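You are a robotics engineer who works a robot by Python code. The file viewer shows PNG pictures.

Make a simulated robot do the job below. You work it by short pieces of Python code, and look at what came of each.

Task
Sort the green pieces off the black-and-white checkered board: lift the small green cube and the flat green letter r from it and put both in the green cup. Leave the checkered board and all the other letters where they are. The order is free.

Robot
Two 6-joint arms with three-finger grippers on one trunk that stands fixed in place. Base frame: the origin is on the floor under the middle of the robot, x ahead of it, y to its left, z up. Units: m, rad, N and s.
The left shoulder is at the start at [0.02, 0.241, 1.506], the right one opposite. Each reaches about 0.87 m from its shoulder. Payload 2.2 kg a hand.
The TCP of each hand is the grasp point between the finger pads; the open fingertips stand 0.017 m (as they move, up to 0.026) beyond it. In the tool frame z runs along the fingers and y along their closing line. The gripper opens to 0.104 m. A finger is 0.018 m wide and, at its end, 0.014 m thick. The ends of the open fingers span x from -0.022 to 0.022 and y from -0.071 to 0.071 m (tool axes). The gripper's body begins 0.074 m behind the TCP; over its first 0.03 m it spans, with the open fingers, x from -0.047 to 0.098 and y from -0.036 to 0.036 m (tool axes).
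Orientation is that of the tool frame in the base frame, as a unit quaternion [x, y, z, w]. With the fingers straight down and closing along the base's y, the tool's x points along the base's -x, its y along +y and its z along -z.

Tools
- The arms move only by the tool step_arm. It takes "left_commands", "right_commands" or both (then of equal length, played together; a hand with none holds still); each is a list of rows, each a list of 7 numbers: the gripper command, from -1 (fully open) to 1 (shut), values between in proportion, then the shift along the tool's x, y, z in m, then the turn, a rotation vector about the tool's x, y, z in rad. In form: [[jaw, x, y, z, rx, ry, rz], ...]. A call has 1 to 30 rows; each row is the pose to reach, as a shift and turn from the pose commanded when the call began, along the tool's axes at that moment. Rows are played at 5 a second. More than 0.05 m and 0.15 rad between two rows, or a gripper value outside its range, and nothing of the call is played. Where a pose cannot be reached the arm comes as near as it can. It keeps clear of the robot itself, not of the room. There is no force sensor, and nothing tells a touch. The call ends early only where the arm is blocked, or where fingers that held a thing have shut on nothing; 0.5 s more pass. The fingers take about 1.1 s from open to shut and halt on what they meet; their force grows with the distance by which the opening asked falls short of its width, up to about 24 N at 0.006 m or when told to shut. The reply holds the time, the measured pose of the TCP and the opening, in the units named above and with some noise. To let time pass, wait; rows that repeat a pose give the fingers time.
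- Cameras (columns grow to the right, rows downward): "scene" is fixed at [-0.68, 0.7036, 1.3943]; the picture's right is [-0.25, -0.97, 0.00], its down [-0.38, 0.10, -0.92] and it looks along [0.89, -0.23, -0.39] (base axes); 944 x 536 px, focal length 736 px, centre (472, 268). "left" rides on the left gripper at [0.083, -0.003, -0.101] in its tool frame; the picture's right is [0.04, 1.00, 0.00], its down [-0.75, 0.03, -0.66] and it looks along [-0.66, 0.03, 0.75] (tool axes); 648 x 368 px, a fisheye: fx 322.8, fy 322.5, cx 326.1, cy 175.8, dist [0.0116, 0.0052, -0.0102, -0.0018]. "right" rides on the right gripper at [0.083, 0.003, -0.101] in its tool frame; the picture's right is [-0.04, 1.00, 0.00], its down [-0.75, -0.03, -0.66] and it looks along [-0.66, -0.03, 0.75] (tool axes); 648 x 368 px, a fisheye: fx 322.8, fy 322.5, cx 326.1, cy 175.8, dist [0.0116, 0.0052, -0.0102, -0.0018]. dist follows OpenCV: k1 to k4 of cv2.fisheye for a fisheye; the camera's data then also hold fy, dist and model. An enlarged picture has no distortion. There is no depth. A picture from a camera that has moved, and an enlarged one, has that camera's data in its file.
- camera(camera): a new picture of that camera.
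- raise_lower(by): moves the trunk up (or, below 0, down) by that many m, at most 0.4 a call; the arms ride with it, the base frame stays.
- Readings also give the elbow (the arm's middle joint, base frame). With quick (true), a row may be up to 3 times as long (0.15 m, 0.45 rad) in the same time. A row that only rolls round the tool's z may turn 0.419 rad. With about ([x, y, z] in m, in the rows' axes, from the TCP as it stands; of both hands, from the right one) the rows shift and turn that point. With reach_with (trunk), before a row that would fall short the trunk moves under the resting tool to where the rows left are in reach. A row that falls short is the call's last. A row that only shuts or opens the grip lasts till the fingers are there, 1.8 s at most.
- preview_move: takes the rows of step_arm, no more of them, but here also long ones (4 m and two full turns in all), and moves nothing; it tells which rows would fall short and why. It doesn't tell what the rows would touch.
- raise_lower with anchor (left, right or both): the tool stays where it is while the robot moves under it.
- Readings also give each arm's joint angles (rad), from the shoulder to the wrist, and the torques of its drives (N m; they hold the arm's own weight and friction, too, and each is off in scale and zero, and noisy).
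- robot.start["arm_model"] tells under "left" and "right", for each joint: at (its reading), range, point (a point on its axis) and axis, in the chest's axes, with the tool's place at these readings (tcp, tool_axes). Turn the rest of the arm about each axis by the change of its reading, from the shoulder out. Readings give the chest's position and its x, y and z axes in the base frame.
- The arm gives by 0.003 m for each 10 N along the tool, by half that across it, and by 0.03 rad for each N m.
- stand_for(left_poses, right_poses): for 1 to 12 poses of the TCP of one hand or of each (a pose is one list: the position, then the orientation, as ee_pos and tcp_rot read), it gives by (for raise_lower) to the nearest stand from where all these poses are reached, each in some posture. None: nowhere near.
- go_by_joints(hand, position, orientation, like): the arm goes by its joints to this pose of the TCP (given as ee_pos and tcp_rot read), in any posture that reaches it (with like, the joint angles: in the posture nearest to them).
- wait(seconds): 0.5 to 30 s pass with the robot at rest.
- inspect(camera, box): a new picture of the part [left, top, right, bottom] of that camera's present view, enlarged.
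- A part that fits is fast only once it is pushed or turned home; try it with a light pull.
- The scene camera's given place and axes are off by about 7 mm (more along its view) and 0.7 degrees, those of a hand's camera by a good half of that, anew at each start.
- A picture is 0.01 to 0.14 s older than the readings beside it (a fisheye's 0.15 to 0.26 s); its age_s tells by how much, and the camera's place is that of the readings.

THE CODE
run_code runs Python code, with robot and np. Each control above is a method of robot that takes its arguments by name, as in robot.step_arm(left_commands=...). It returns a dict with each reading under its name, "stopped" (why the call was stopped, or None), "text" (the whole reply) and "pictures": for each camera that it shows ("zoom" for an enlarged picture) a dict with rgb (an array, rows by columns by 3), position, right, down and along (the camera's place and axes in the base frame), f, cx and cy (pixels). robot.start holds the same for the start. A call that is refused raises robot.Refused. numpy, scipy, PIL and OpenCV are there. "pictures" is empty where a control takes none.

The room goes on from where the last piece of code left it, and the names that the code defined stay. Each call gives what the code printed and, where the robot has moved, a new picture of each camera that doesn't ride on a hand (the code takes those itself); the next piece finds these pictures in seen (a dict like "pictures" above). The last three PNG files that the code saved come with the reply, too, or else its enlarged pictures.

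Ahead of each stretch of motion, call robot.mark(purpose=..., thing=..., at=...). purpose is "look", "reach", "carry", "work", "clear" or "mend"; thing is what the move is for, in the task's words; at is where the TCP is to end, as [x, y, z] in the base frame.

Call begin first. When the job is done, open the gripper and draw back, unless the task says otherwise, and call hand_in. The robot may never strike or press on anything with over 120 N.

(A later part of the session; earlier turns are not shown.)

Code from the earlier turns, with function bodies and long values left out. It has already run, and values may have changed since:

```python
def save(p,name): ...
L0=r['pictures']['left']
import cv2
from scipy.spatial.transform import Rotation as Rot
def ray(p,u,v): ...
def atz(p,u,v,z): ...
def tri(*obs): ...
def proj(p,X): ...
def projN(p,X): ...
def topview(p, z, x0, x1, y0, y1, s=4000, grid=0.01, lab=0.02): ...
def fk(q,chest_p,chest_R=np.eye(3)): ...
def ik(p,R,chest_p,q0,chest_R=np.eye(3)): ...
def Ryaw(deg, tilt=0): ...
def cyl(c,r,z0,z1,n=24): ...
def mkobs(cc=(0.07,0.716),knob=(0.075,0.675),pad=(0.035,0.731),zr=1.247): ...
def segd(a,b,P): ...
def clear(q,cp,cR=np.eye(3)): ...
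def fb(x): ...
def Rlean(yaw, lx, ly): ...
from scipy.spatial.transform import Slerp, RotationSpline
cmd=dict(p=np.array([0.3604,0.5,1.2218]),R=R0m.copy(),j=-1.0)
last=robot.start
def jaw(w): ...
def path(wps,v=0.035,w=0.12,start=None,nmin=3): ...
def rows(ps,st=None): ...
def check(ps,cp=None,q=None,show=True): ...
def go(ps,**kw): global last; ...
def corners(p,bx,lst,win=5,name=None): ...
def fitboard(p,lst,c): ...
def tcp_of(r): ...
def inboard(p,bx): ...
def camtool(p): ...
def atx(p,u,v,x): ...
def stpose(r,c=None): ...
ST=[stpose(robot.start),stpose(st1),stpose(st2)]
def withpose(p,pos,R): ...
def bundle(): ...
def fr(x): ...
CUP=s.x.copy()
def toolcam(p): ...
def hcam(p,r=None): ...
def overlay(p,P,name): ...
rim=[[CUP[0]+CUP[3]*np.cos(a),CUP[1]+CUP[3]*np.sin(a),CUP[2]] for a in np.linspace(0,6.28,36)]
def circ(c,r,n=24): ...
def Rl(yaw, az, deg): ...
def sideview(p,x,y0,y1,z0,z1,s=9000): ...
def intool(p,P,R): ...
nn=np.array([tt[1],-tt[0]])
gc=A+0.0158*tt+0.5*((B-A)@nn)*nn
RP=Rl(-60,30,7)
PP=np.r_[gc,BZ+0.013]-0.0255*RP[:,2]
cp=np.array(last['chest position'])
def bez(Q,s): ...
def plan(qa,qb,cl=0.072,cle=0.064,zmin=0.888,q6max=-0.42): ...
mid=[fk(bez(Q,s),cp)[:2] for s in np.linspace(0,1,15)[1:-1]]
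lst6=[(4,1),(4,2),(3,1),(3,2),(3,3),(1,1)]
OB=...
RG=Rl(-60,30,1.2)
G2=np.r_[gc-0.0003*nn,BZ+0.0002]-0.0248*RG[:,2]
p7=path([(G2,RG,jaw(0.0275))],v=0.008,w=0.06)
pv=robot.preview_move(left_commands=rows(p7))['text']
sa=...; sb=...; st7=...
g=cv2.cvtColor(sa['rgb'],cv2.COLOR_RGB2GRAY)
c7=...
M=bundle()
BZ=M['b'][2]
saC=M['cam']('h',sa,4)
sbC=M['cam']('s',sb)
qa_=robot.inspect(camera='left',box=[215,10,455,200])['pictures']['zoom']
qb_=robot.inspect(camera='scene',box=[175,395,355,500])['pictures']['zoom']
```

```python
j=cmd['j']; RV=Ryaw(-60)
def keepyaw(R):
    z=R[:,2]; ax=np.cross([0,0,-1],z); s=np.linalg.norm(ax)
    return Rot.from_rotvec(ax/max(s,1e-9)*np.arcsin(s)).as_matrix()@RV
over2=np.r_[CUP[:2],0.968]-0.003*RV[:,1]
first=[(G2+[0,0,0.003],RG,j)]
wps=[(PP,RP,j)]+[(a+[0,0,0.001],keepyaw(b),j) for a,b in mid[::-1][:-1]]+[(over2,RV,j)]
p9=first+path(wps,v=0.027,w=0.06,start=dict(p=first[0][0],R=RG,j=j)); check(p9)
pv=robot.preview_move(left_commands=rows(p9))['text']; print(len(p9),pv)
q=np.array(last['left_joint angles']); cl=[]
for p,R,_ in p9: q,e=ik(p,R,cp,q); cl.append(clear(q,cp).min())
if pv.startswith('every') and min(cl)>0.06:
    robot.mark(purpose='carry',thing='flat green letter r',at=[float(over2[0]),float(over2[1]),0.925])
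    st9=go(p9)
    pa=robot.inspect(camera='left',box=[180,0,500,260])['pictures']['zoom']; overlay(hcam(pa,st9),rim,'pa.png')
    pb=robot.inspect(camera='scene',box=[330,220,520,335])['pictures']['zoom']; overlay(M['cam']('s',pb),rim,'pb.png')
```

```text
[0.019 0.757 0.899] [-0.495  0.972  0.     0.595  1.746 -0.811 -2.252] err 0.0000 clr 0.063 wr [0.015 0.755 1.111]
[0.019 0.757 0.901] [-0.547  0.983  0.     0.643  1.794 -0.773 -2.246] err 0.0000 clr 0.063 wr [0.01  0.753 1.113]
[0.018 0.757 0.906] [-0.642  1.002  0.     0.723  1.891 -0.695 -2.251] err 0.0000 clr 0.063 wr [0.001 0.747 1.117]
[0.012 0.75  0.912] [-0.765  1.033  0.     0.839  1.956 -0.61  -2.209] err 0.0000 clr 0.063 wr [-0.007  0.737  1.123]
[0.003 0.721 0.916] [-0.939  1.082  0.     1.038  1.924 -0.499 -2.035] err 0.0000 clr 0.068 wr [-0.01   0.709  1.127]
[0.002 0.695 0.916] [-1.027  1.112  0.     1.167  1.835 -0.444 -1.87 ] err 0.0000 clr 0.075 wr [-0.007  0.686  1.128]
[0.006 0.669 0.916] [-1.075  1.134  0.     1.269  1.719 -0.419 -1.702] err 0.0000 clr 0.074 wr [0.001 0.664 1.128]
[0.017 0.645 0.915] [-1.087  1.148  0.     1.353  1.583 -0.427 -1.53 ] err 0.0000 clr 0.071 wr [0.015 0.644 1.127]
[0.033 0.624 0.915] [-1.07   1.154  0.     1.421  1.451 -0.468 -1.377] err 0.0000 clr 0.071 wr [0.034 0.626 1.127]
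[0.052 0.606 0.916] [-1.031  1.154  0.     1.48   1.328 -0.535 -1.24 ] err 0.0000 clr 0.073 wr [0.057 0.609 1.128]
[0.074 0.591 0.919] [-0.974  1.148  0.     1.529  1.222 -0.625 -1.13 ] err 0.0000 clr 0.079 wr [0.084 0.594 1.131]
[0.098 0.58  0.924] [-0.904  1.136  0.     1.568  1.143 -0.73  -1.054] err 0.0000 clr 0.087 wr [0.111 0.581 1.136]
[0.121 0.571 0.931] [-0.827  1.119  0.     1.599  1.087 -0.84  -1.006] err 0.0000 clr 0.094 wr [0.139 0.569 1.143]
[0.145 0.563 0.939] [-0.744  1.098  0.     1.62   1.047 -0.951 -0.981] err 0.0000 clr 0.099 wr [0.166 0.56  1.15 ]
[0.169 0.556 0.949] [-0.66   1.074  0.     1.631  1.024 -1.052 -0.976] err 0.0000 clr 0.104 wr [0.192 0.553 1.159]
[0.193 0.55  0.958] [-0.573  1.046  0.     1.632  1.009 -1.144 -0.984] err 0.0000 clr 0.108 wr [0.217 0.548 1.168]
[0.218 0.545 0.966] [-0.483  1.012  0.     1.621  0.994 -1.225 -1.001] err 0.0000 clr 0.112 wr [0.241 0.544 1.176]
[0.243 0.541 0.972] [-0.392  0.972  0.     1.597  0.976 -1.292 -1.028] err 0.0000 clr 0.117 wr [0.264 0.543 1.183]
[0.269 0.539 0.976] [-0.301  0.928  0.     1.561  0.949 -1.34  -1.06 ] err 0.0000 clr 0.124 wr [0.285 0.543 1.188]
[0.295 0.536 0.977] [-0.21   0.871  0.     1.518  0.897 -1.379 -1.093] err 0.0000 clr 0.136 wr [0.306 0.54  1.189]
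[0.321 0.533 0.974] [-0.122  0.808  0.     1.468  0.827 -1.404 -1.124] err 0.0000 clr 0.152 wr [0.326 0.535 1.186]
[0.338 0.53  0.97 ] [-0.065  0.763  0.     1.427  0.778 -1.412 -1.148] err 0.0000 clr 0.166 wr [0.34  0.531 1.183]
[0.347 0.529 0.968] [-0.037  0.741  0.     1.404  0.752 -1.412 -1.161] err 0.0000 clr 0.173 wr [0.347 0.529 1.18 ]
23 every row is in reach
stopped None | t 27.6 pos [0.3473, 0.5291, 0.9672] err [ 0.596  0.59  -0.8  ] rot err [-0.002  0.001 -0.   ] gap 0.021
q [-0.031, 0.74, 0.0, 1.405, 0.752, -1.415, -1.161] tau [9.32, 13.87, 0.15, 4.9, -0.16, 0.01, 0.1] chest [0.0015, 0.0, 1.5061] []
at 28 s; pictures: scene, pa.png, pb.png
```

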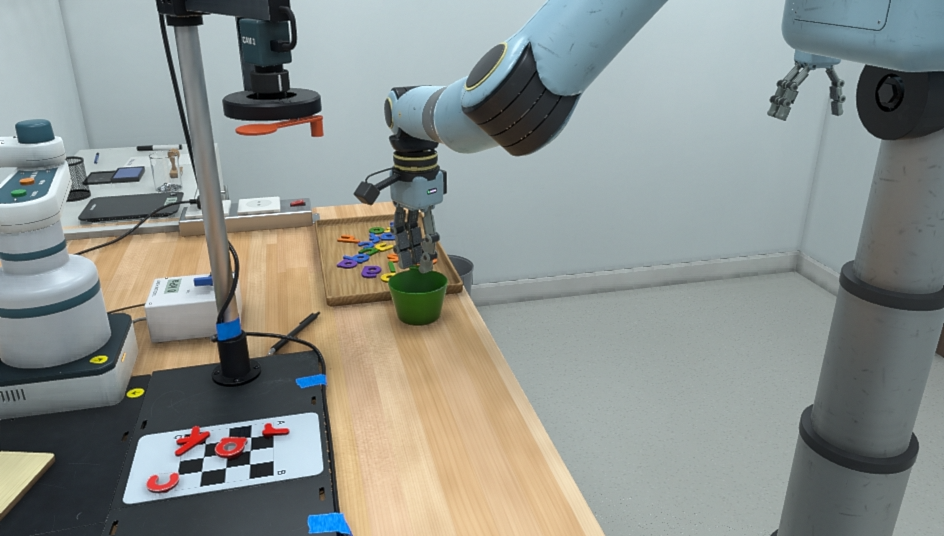

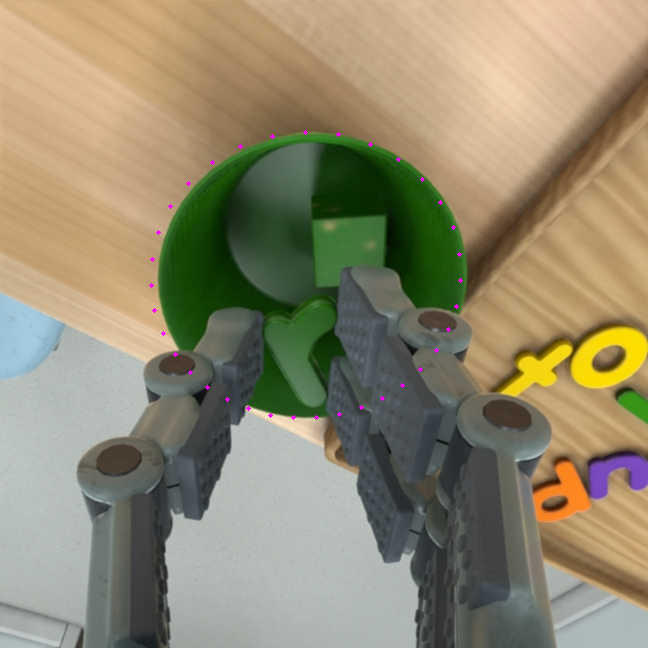

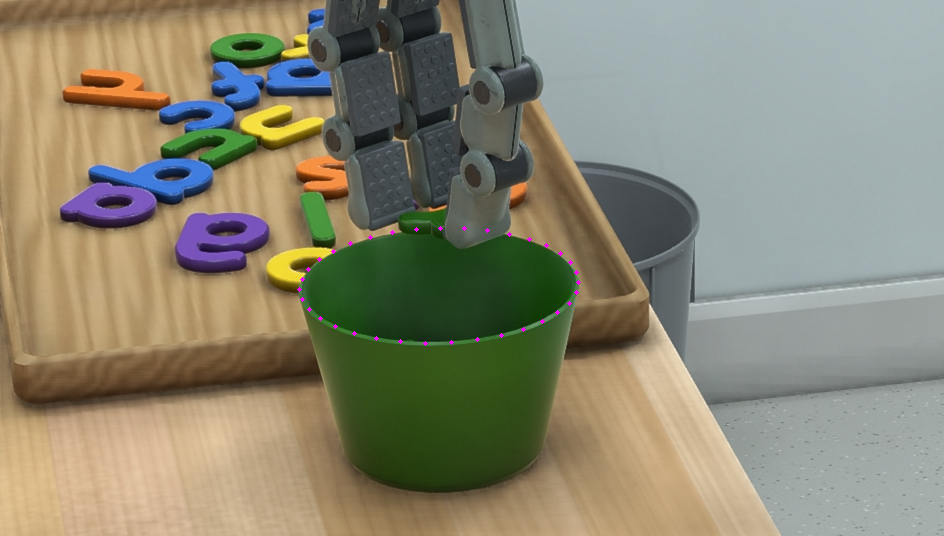

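```python
inn2=np.r_[over2[:2],0.925]+0.001*RV[:,1]
robot.mark(purpose='carry',thing='flat green letter r',at=inn2.tolist())
p10=path([(inn2,RV,cmd['j'])],v=0.02); p10.append((inn2,RV,jaw(0.028)))
st10=go(p10)
oa=robot.inspect(camera='left',box=[200,10,480,240])['pictures']['zoom']; save(oa,'oa.png')
```

```text
stopped None | t 29.4 pos [0.3483, 0.5282, 0.9249] err [ 0.73 -0.81 -0.1 ] rot err [ 0.  0. -0.] gap 0.0275
q [0.019, 0.656, 0.0, 1.251, 0.679, -1.337, -1.246] tau [8.94, 13.26, -0.47, 6.07, -0.15, 0.09, 0.07] chest [0.0013, 0.0001, 1.5061] []
at 29 s; pictures: scene, oa.png
```

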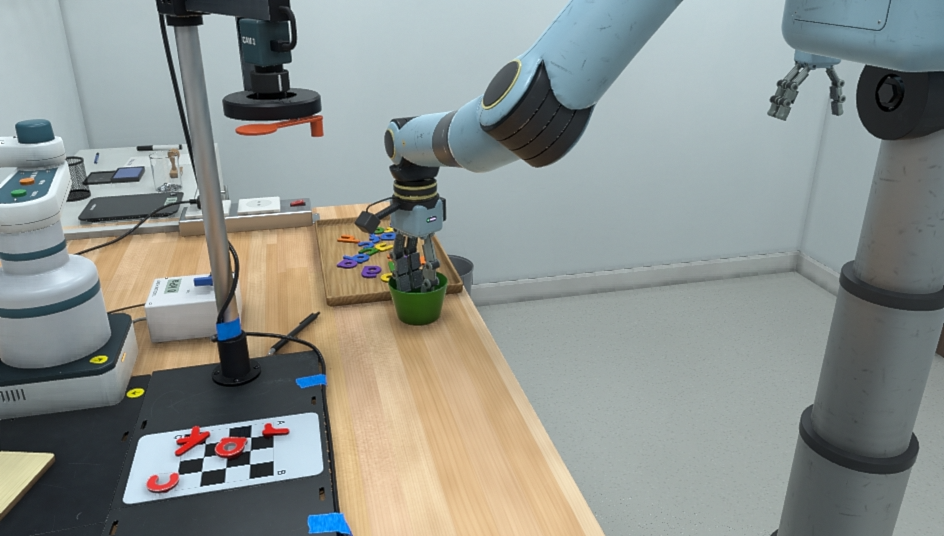

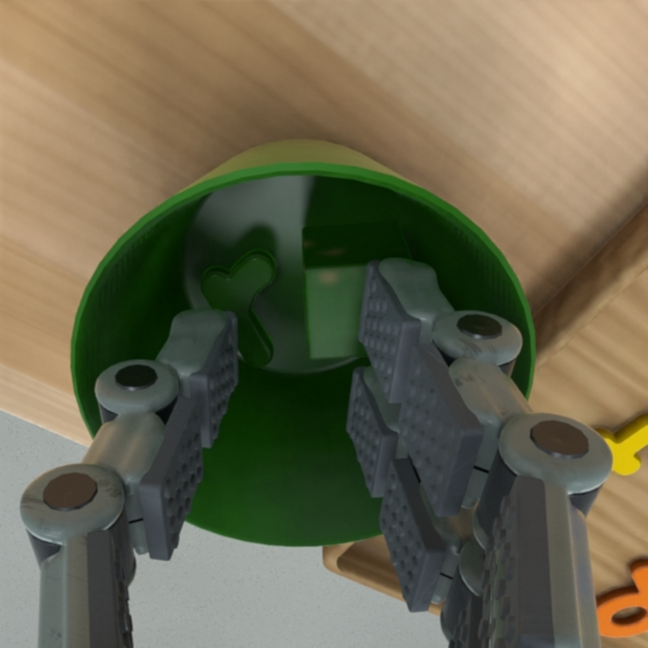

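```python
end=np.r_[inn2[:2],1.10]
p11=path([(np.r_[inn2[:2],0.975],RV,cmd['j']),(end,RV,-1.0)],v=0.028); check(p11)
pv=robot.preview_move(left_commands=rows(p11))['text']; print(pv)
if pv.startswith('every'):
    robot.mark(purpose='clear',thing='green cup',at=end.tolist())
    st11=go(p11)
    u,v=proj(hcam(L0),[CUP[0],CUP[1],0.89]); print(u,v)
    save(robot.inspect(camera='left',box=[int(u-70),max(0,int(v-65)),int(u+70),int(v+70)])['pictures']['zoom'],'f1.png')
    save(robot.inspect(camera='scene',box=[110,390,340,520])['pictures']['zoom'],'f2.png')
    save(robot.inspect(camera='scene',box=[100,0,420,400])['pictures']['zoom'],'f3.png')
```

```text
[0.348 0.529 0.935] [ 0.002  0.674  0.     1.286  0.694 -1.352 -1.228] err 0.0000 clr 0.191 wr [0.348 0.529 1.147]
[0.348 0.529 0.954] [-0.02   0.712  0.     1.355  0.727 -1.389 -1.19 ] err 0.0000 clr 0.18 wr [0.348 0.529 1.166]
[0.348 0.529 0.978] [-0.043  0.762  0.     1.433  0.772 -1.428 -1.143] err 0.0000 clr 0.168 wr [0.348 0.529 1.191]
[0.348 0.529 1.003] [-0.063  0.817  0.     1.503  0.821 -1.462 -1.097] err 0.0000 clr 0.156 wr [0.348 0.529 1.215]
[0.348 0.529 1.027] [-0.08   0.876  0.     1.566  0.876 -1.488 -1.051] err 0.0000 clr 0.146 wr [0.348 0.529 1.239]
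[0.348 0.529 1.051] [-0.095  0.939  0.     1.623  0.936 -1.507 -1.005] err 0.0000 clr 0.137 wr [0.348 0.529 1.263]
[0.348 0.529 1.076] [-0.11   1.008  0.     1.675  1.001 -1.517 -0.959] err 0.0000 clr 0.133 wr [0.348 0.529 1.288]
[0.348 0.529 1.092] [-0.119  1.058  0.     1.706  1.048 -1.519 -0.929] err 0.0000 clr 0.133 wr [0.348 0.529 1.304]
[0.348 0.529 1.1  ] [-0.124  1.084  0.     1.721  1.072 -1.518 -0.915] err 0.0000 clr 0.129 wr [0.348 0.529 1.312]
every row is in reach
stopped None | t 31.6 pos [0.3485, 0.5275, 1.1001] err [ 0.93 -1.51  0.1 ] rot err [ 0.     0.004 -0.002] gap 0.1039
q [-0.113, 1.077, 0.0, 1.723, 1.065, -1.532, -0.915] tau [8.98, 15.42, 0.0, 3.5, -0.14, 0.15, 0.06] chest [0.0012, 0.0001, 1.5061] []
331.0561184107558 22.554080751454535
at 32 s; pictures: scene, f1.png, f2.png, f3.png
```

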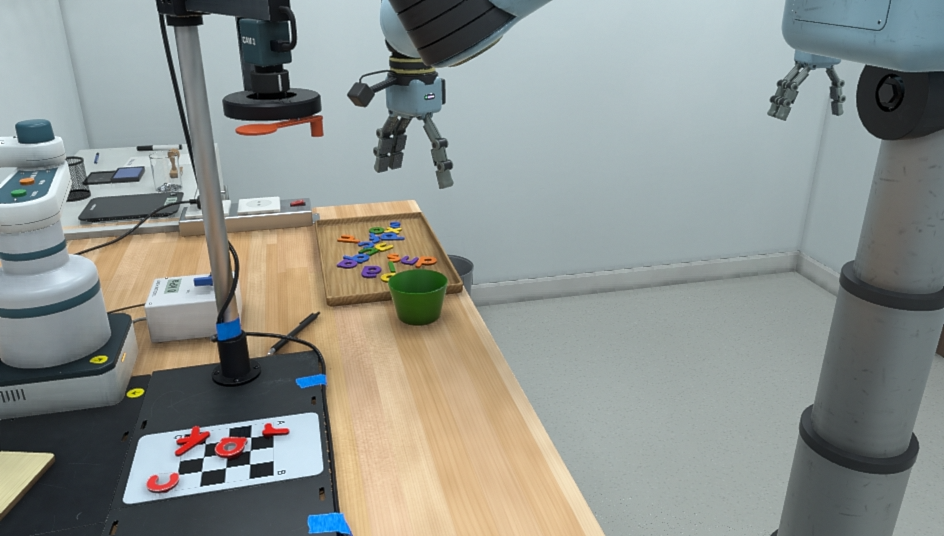

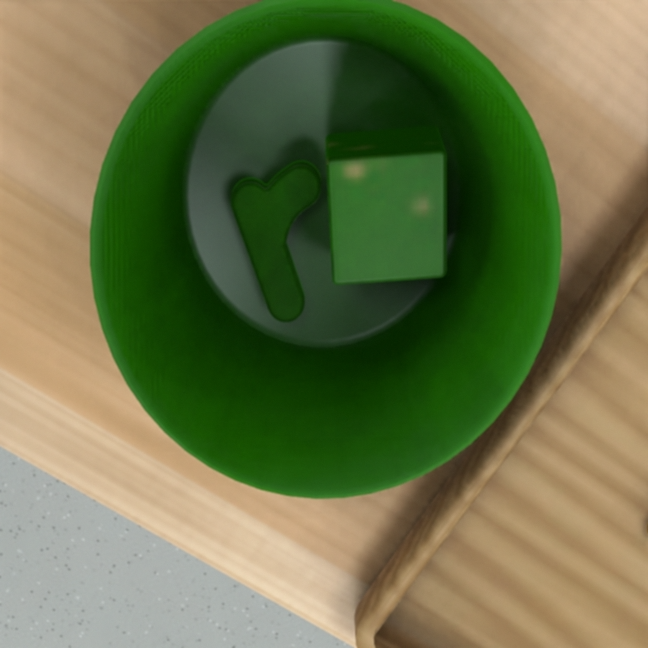

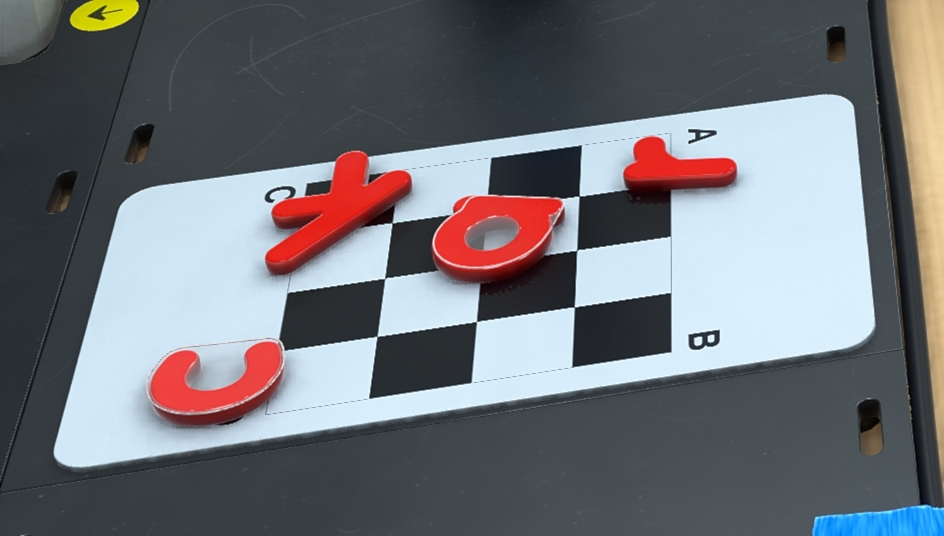

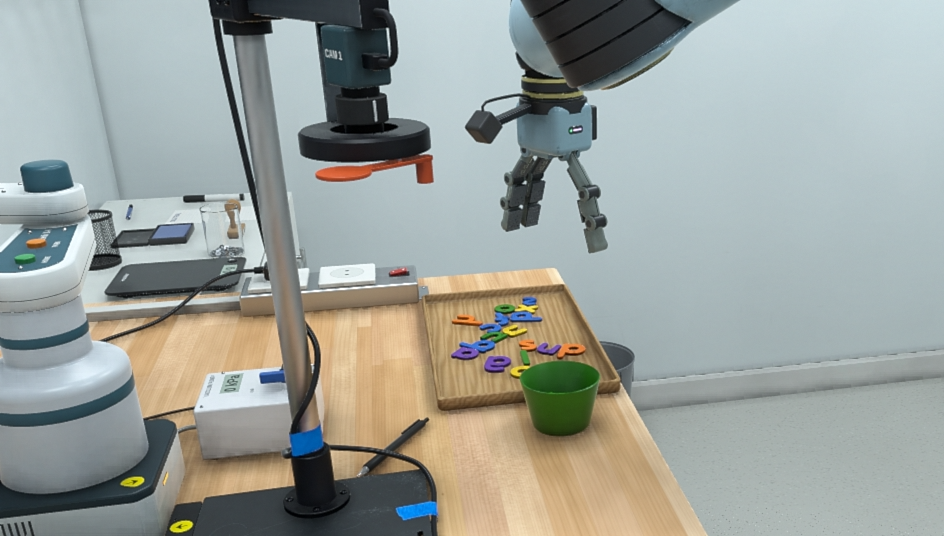

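Request:
hand_in()

```text
Handed in.
```

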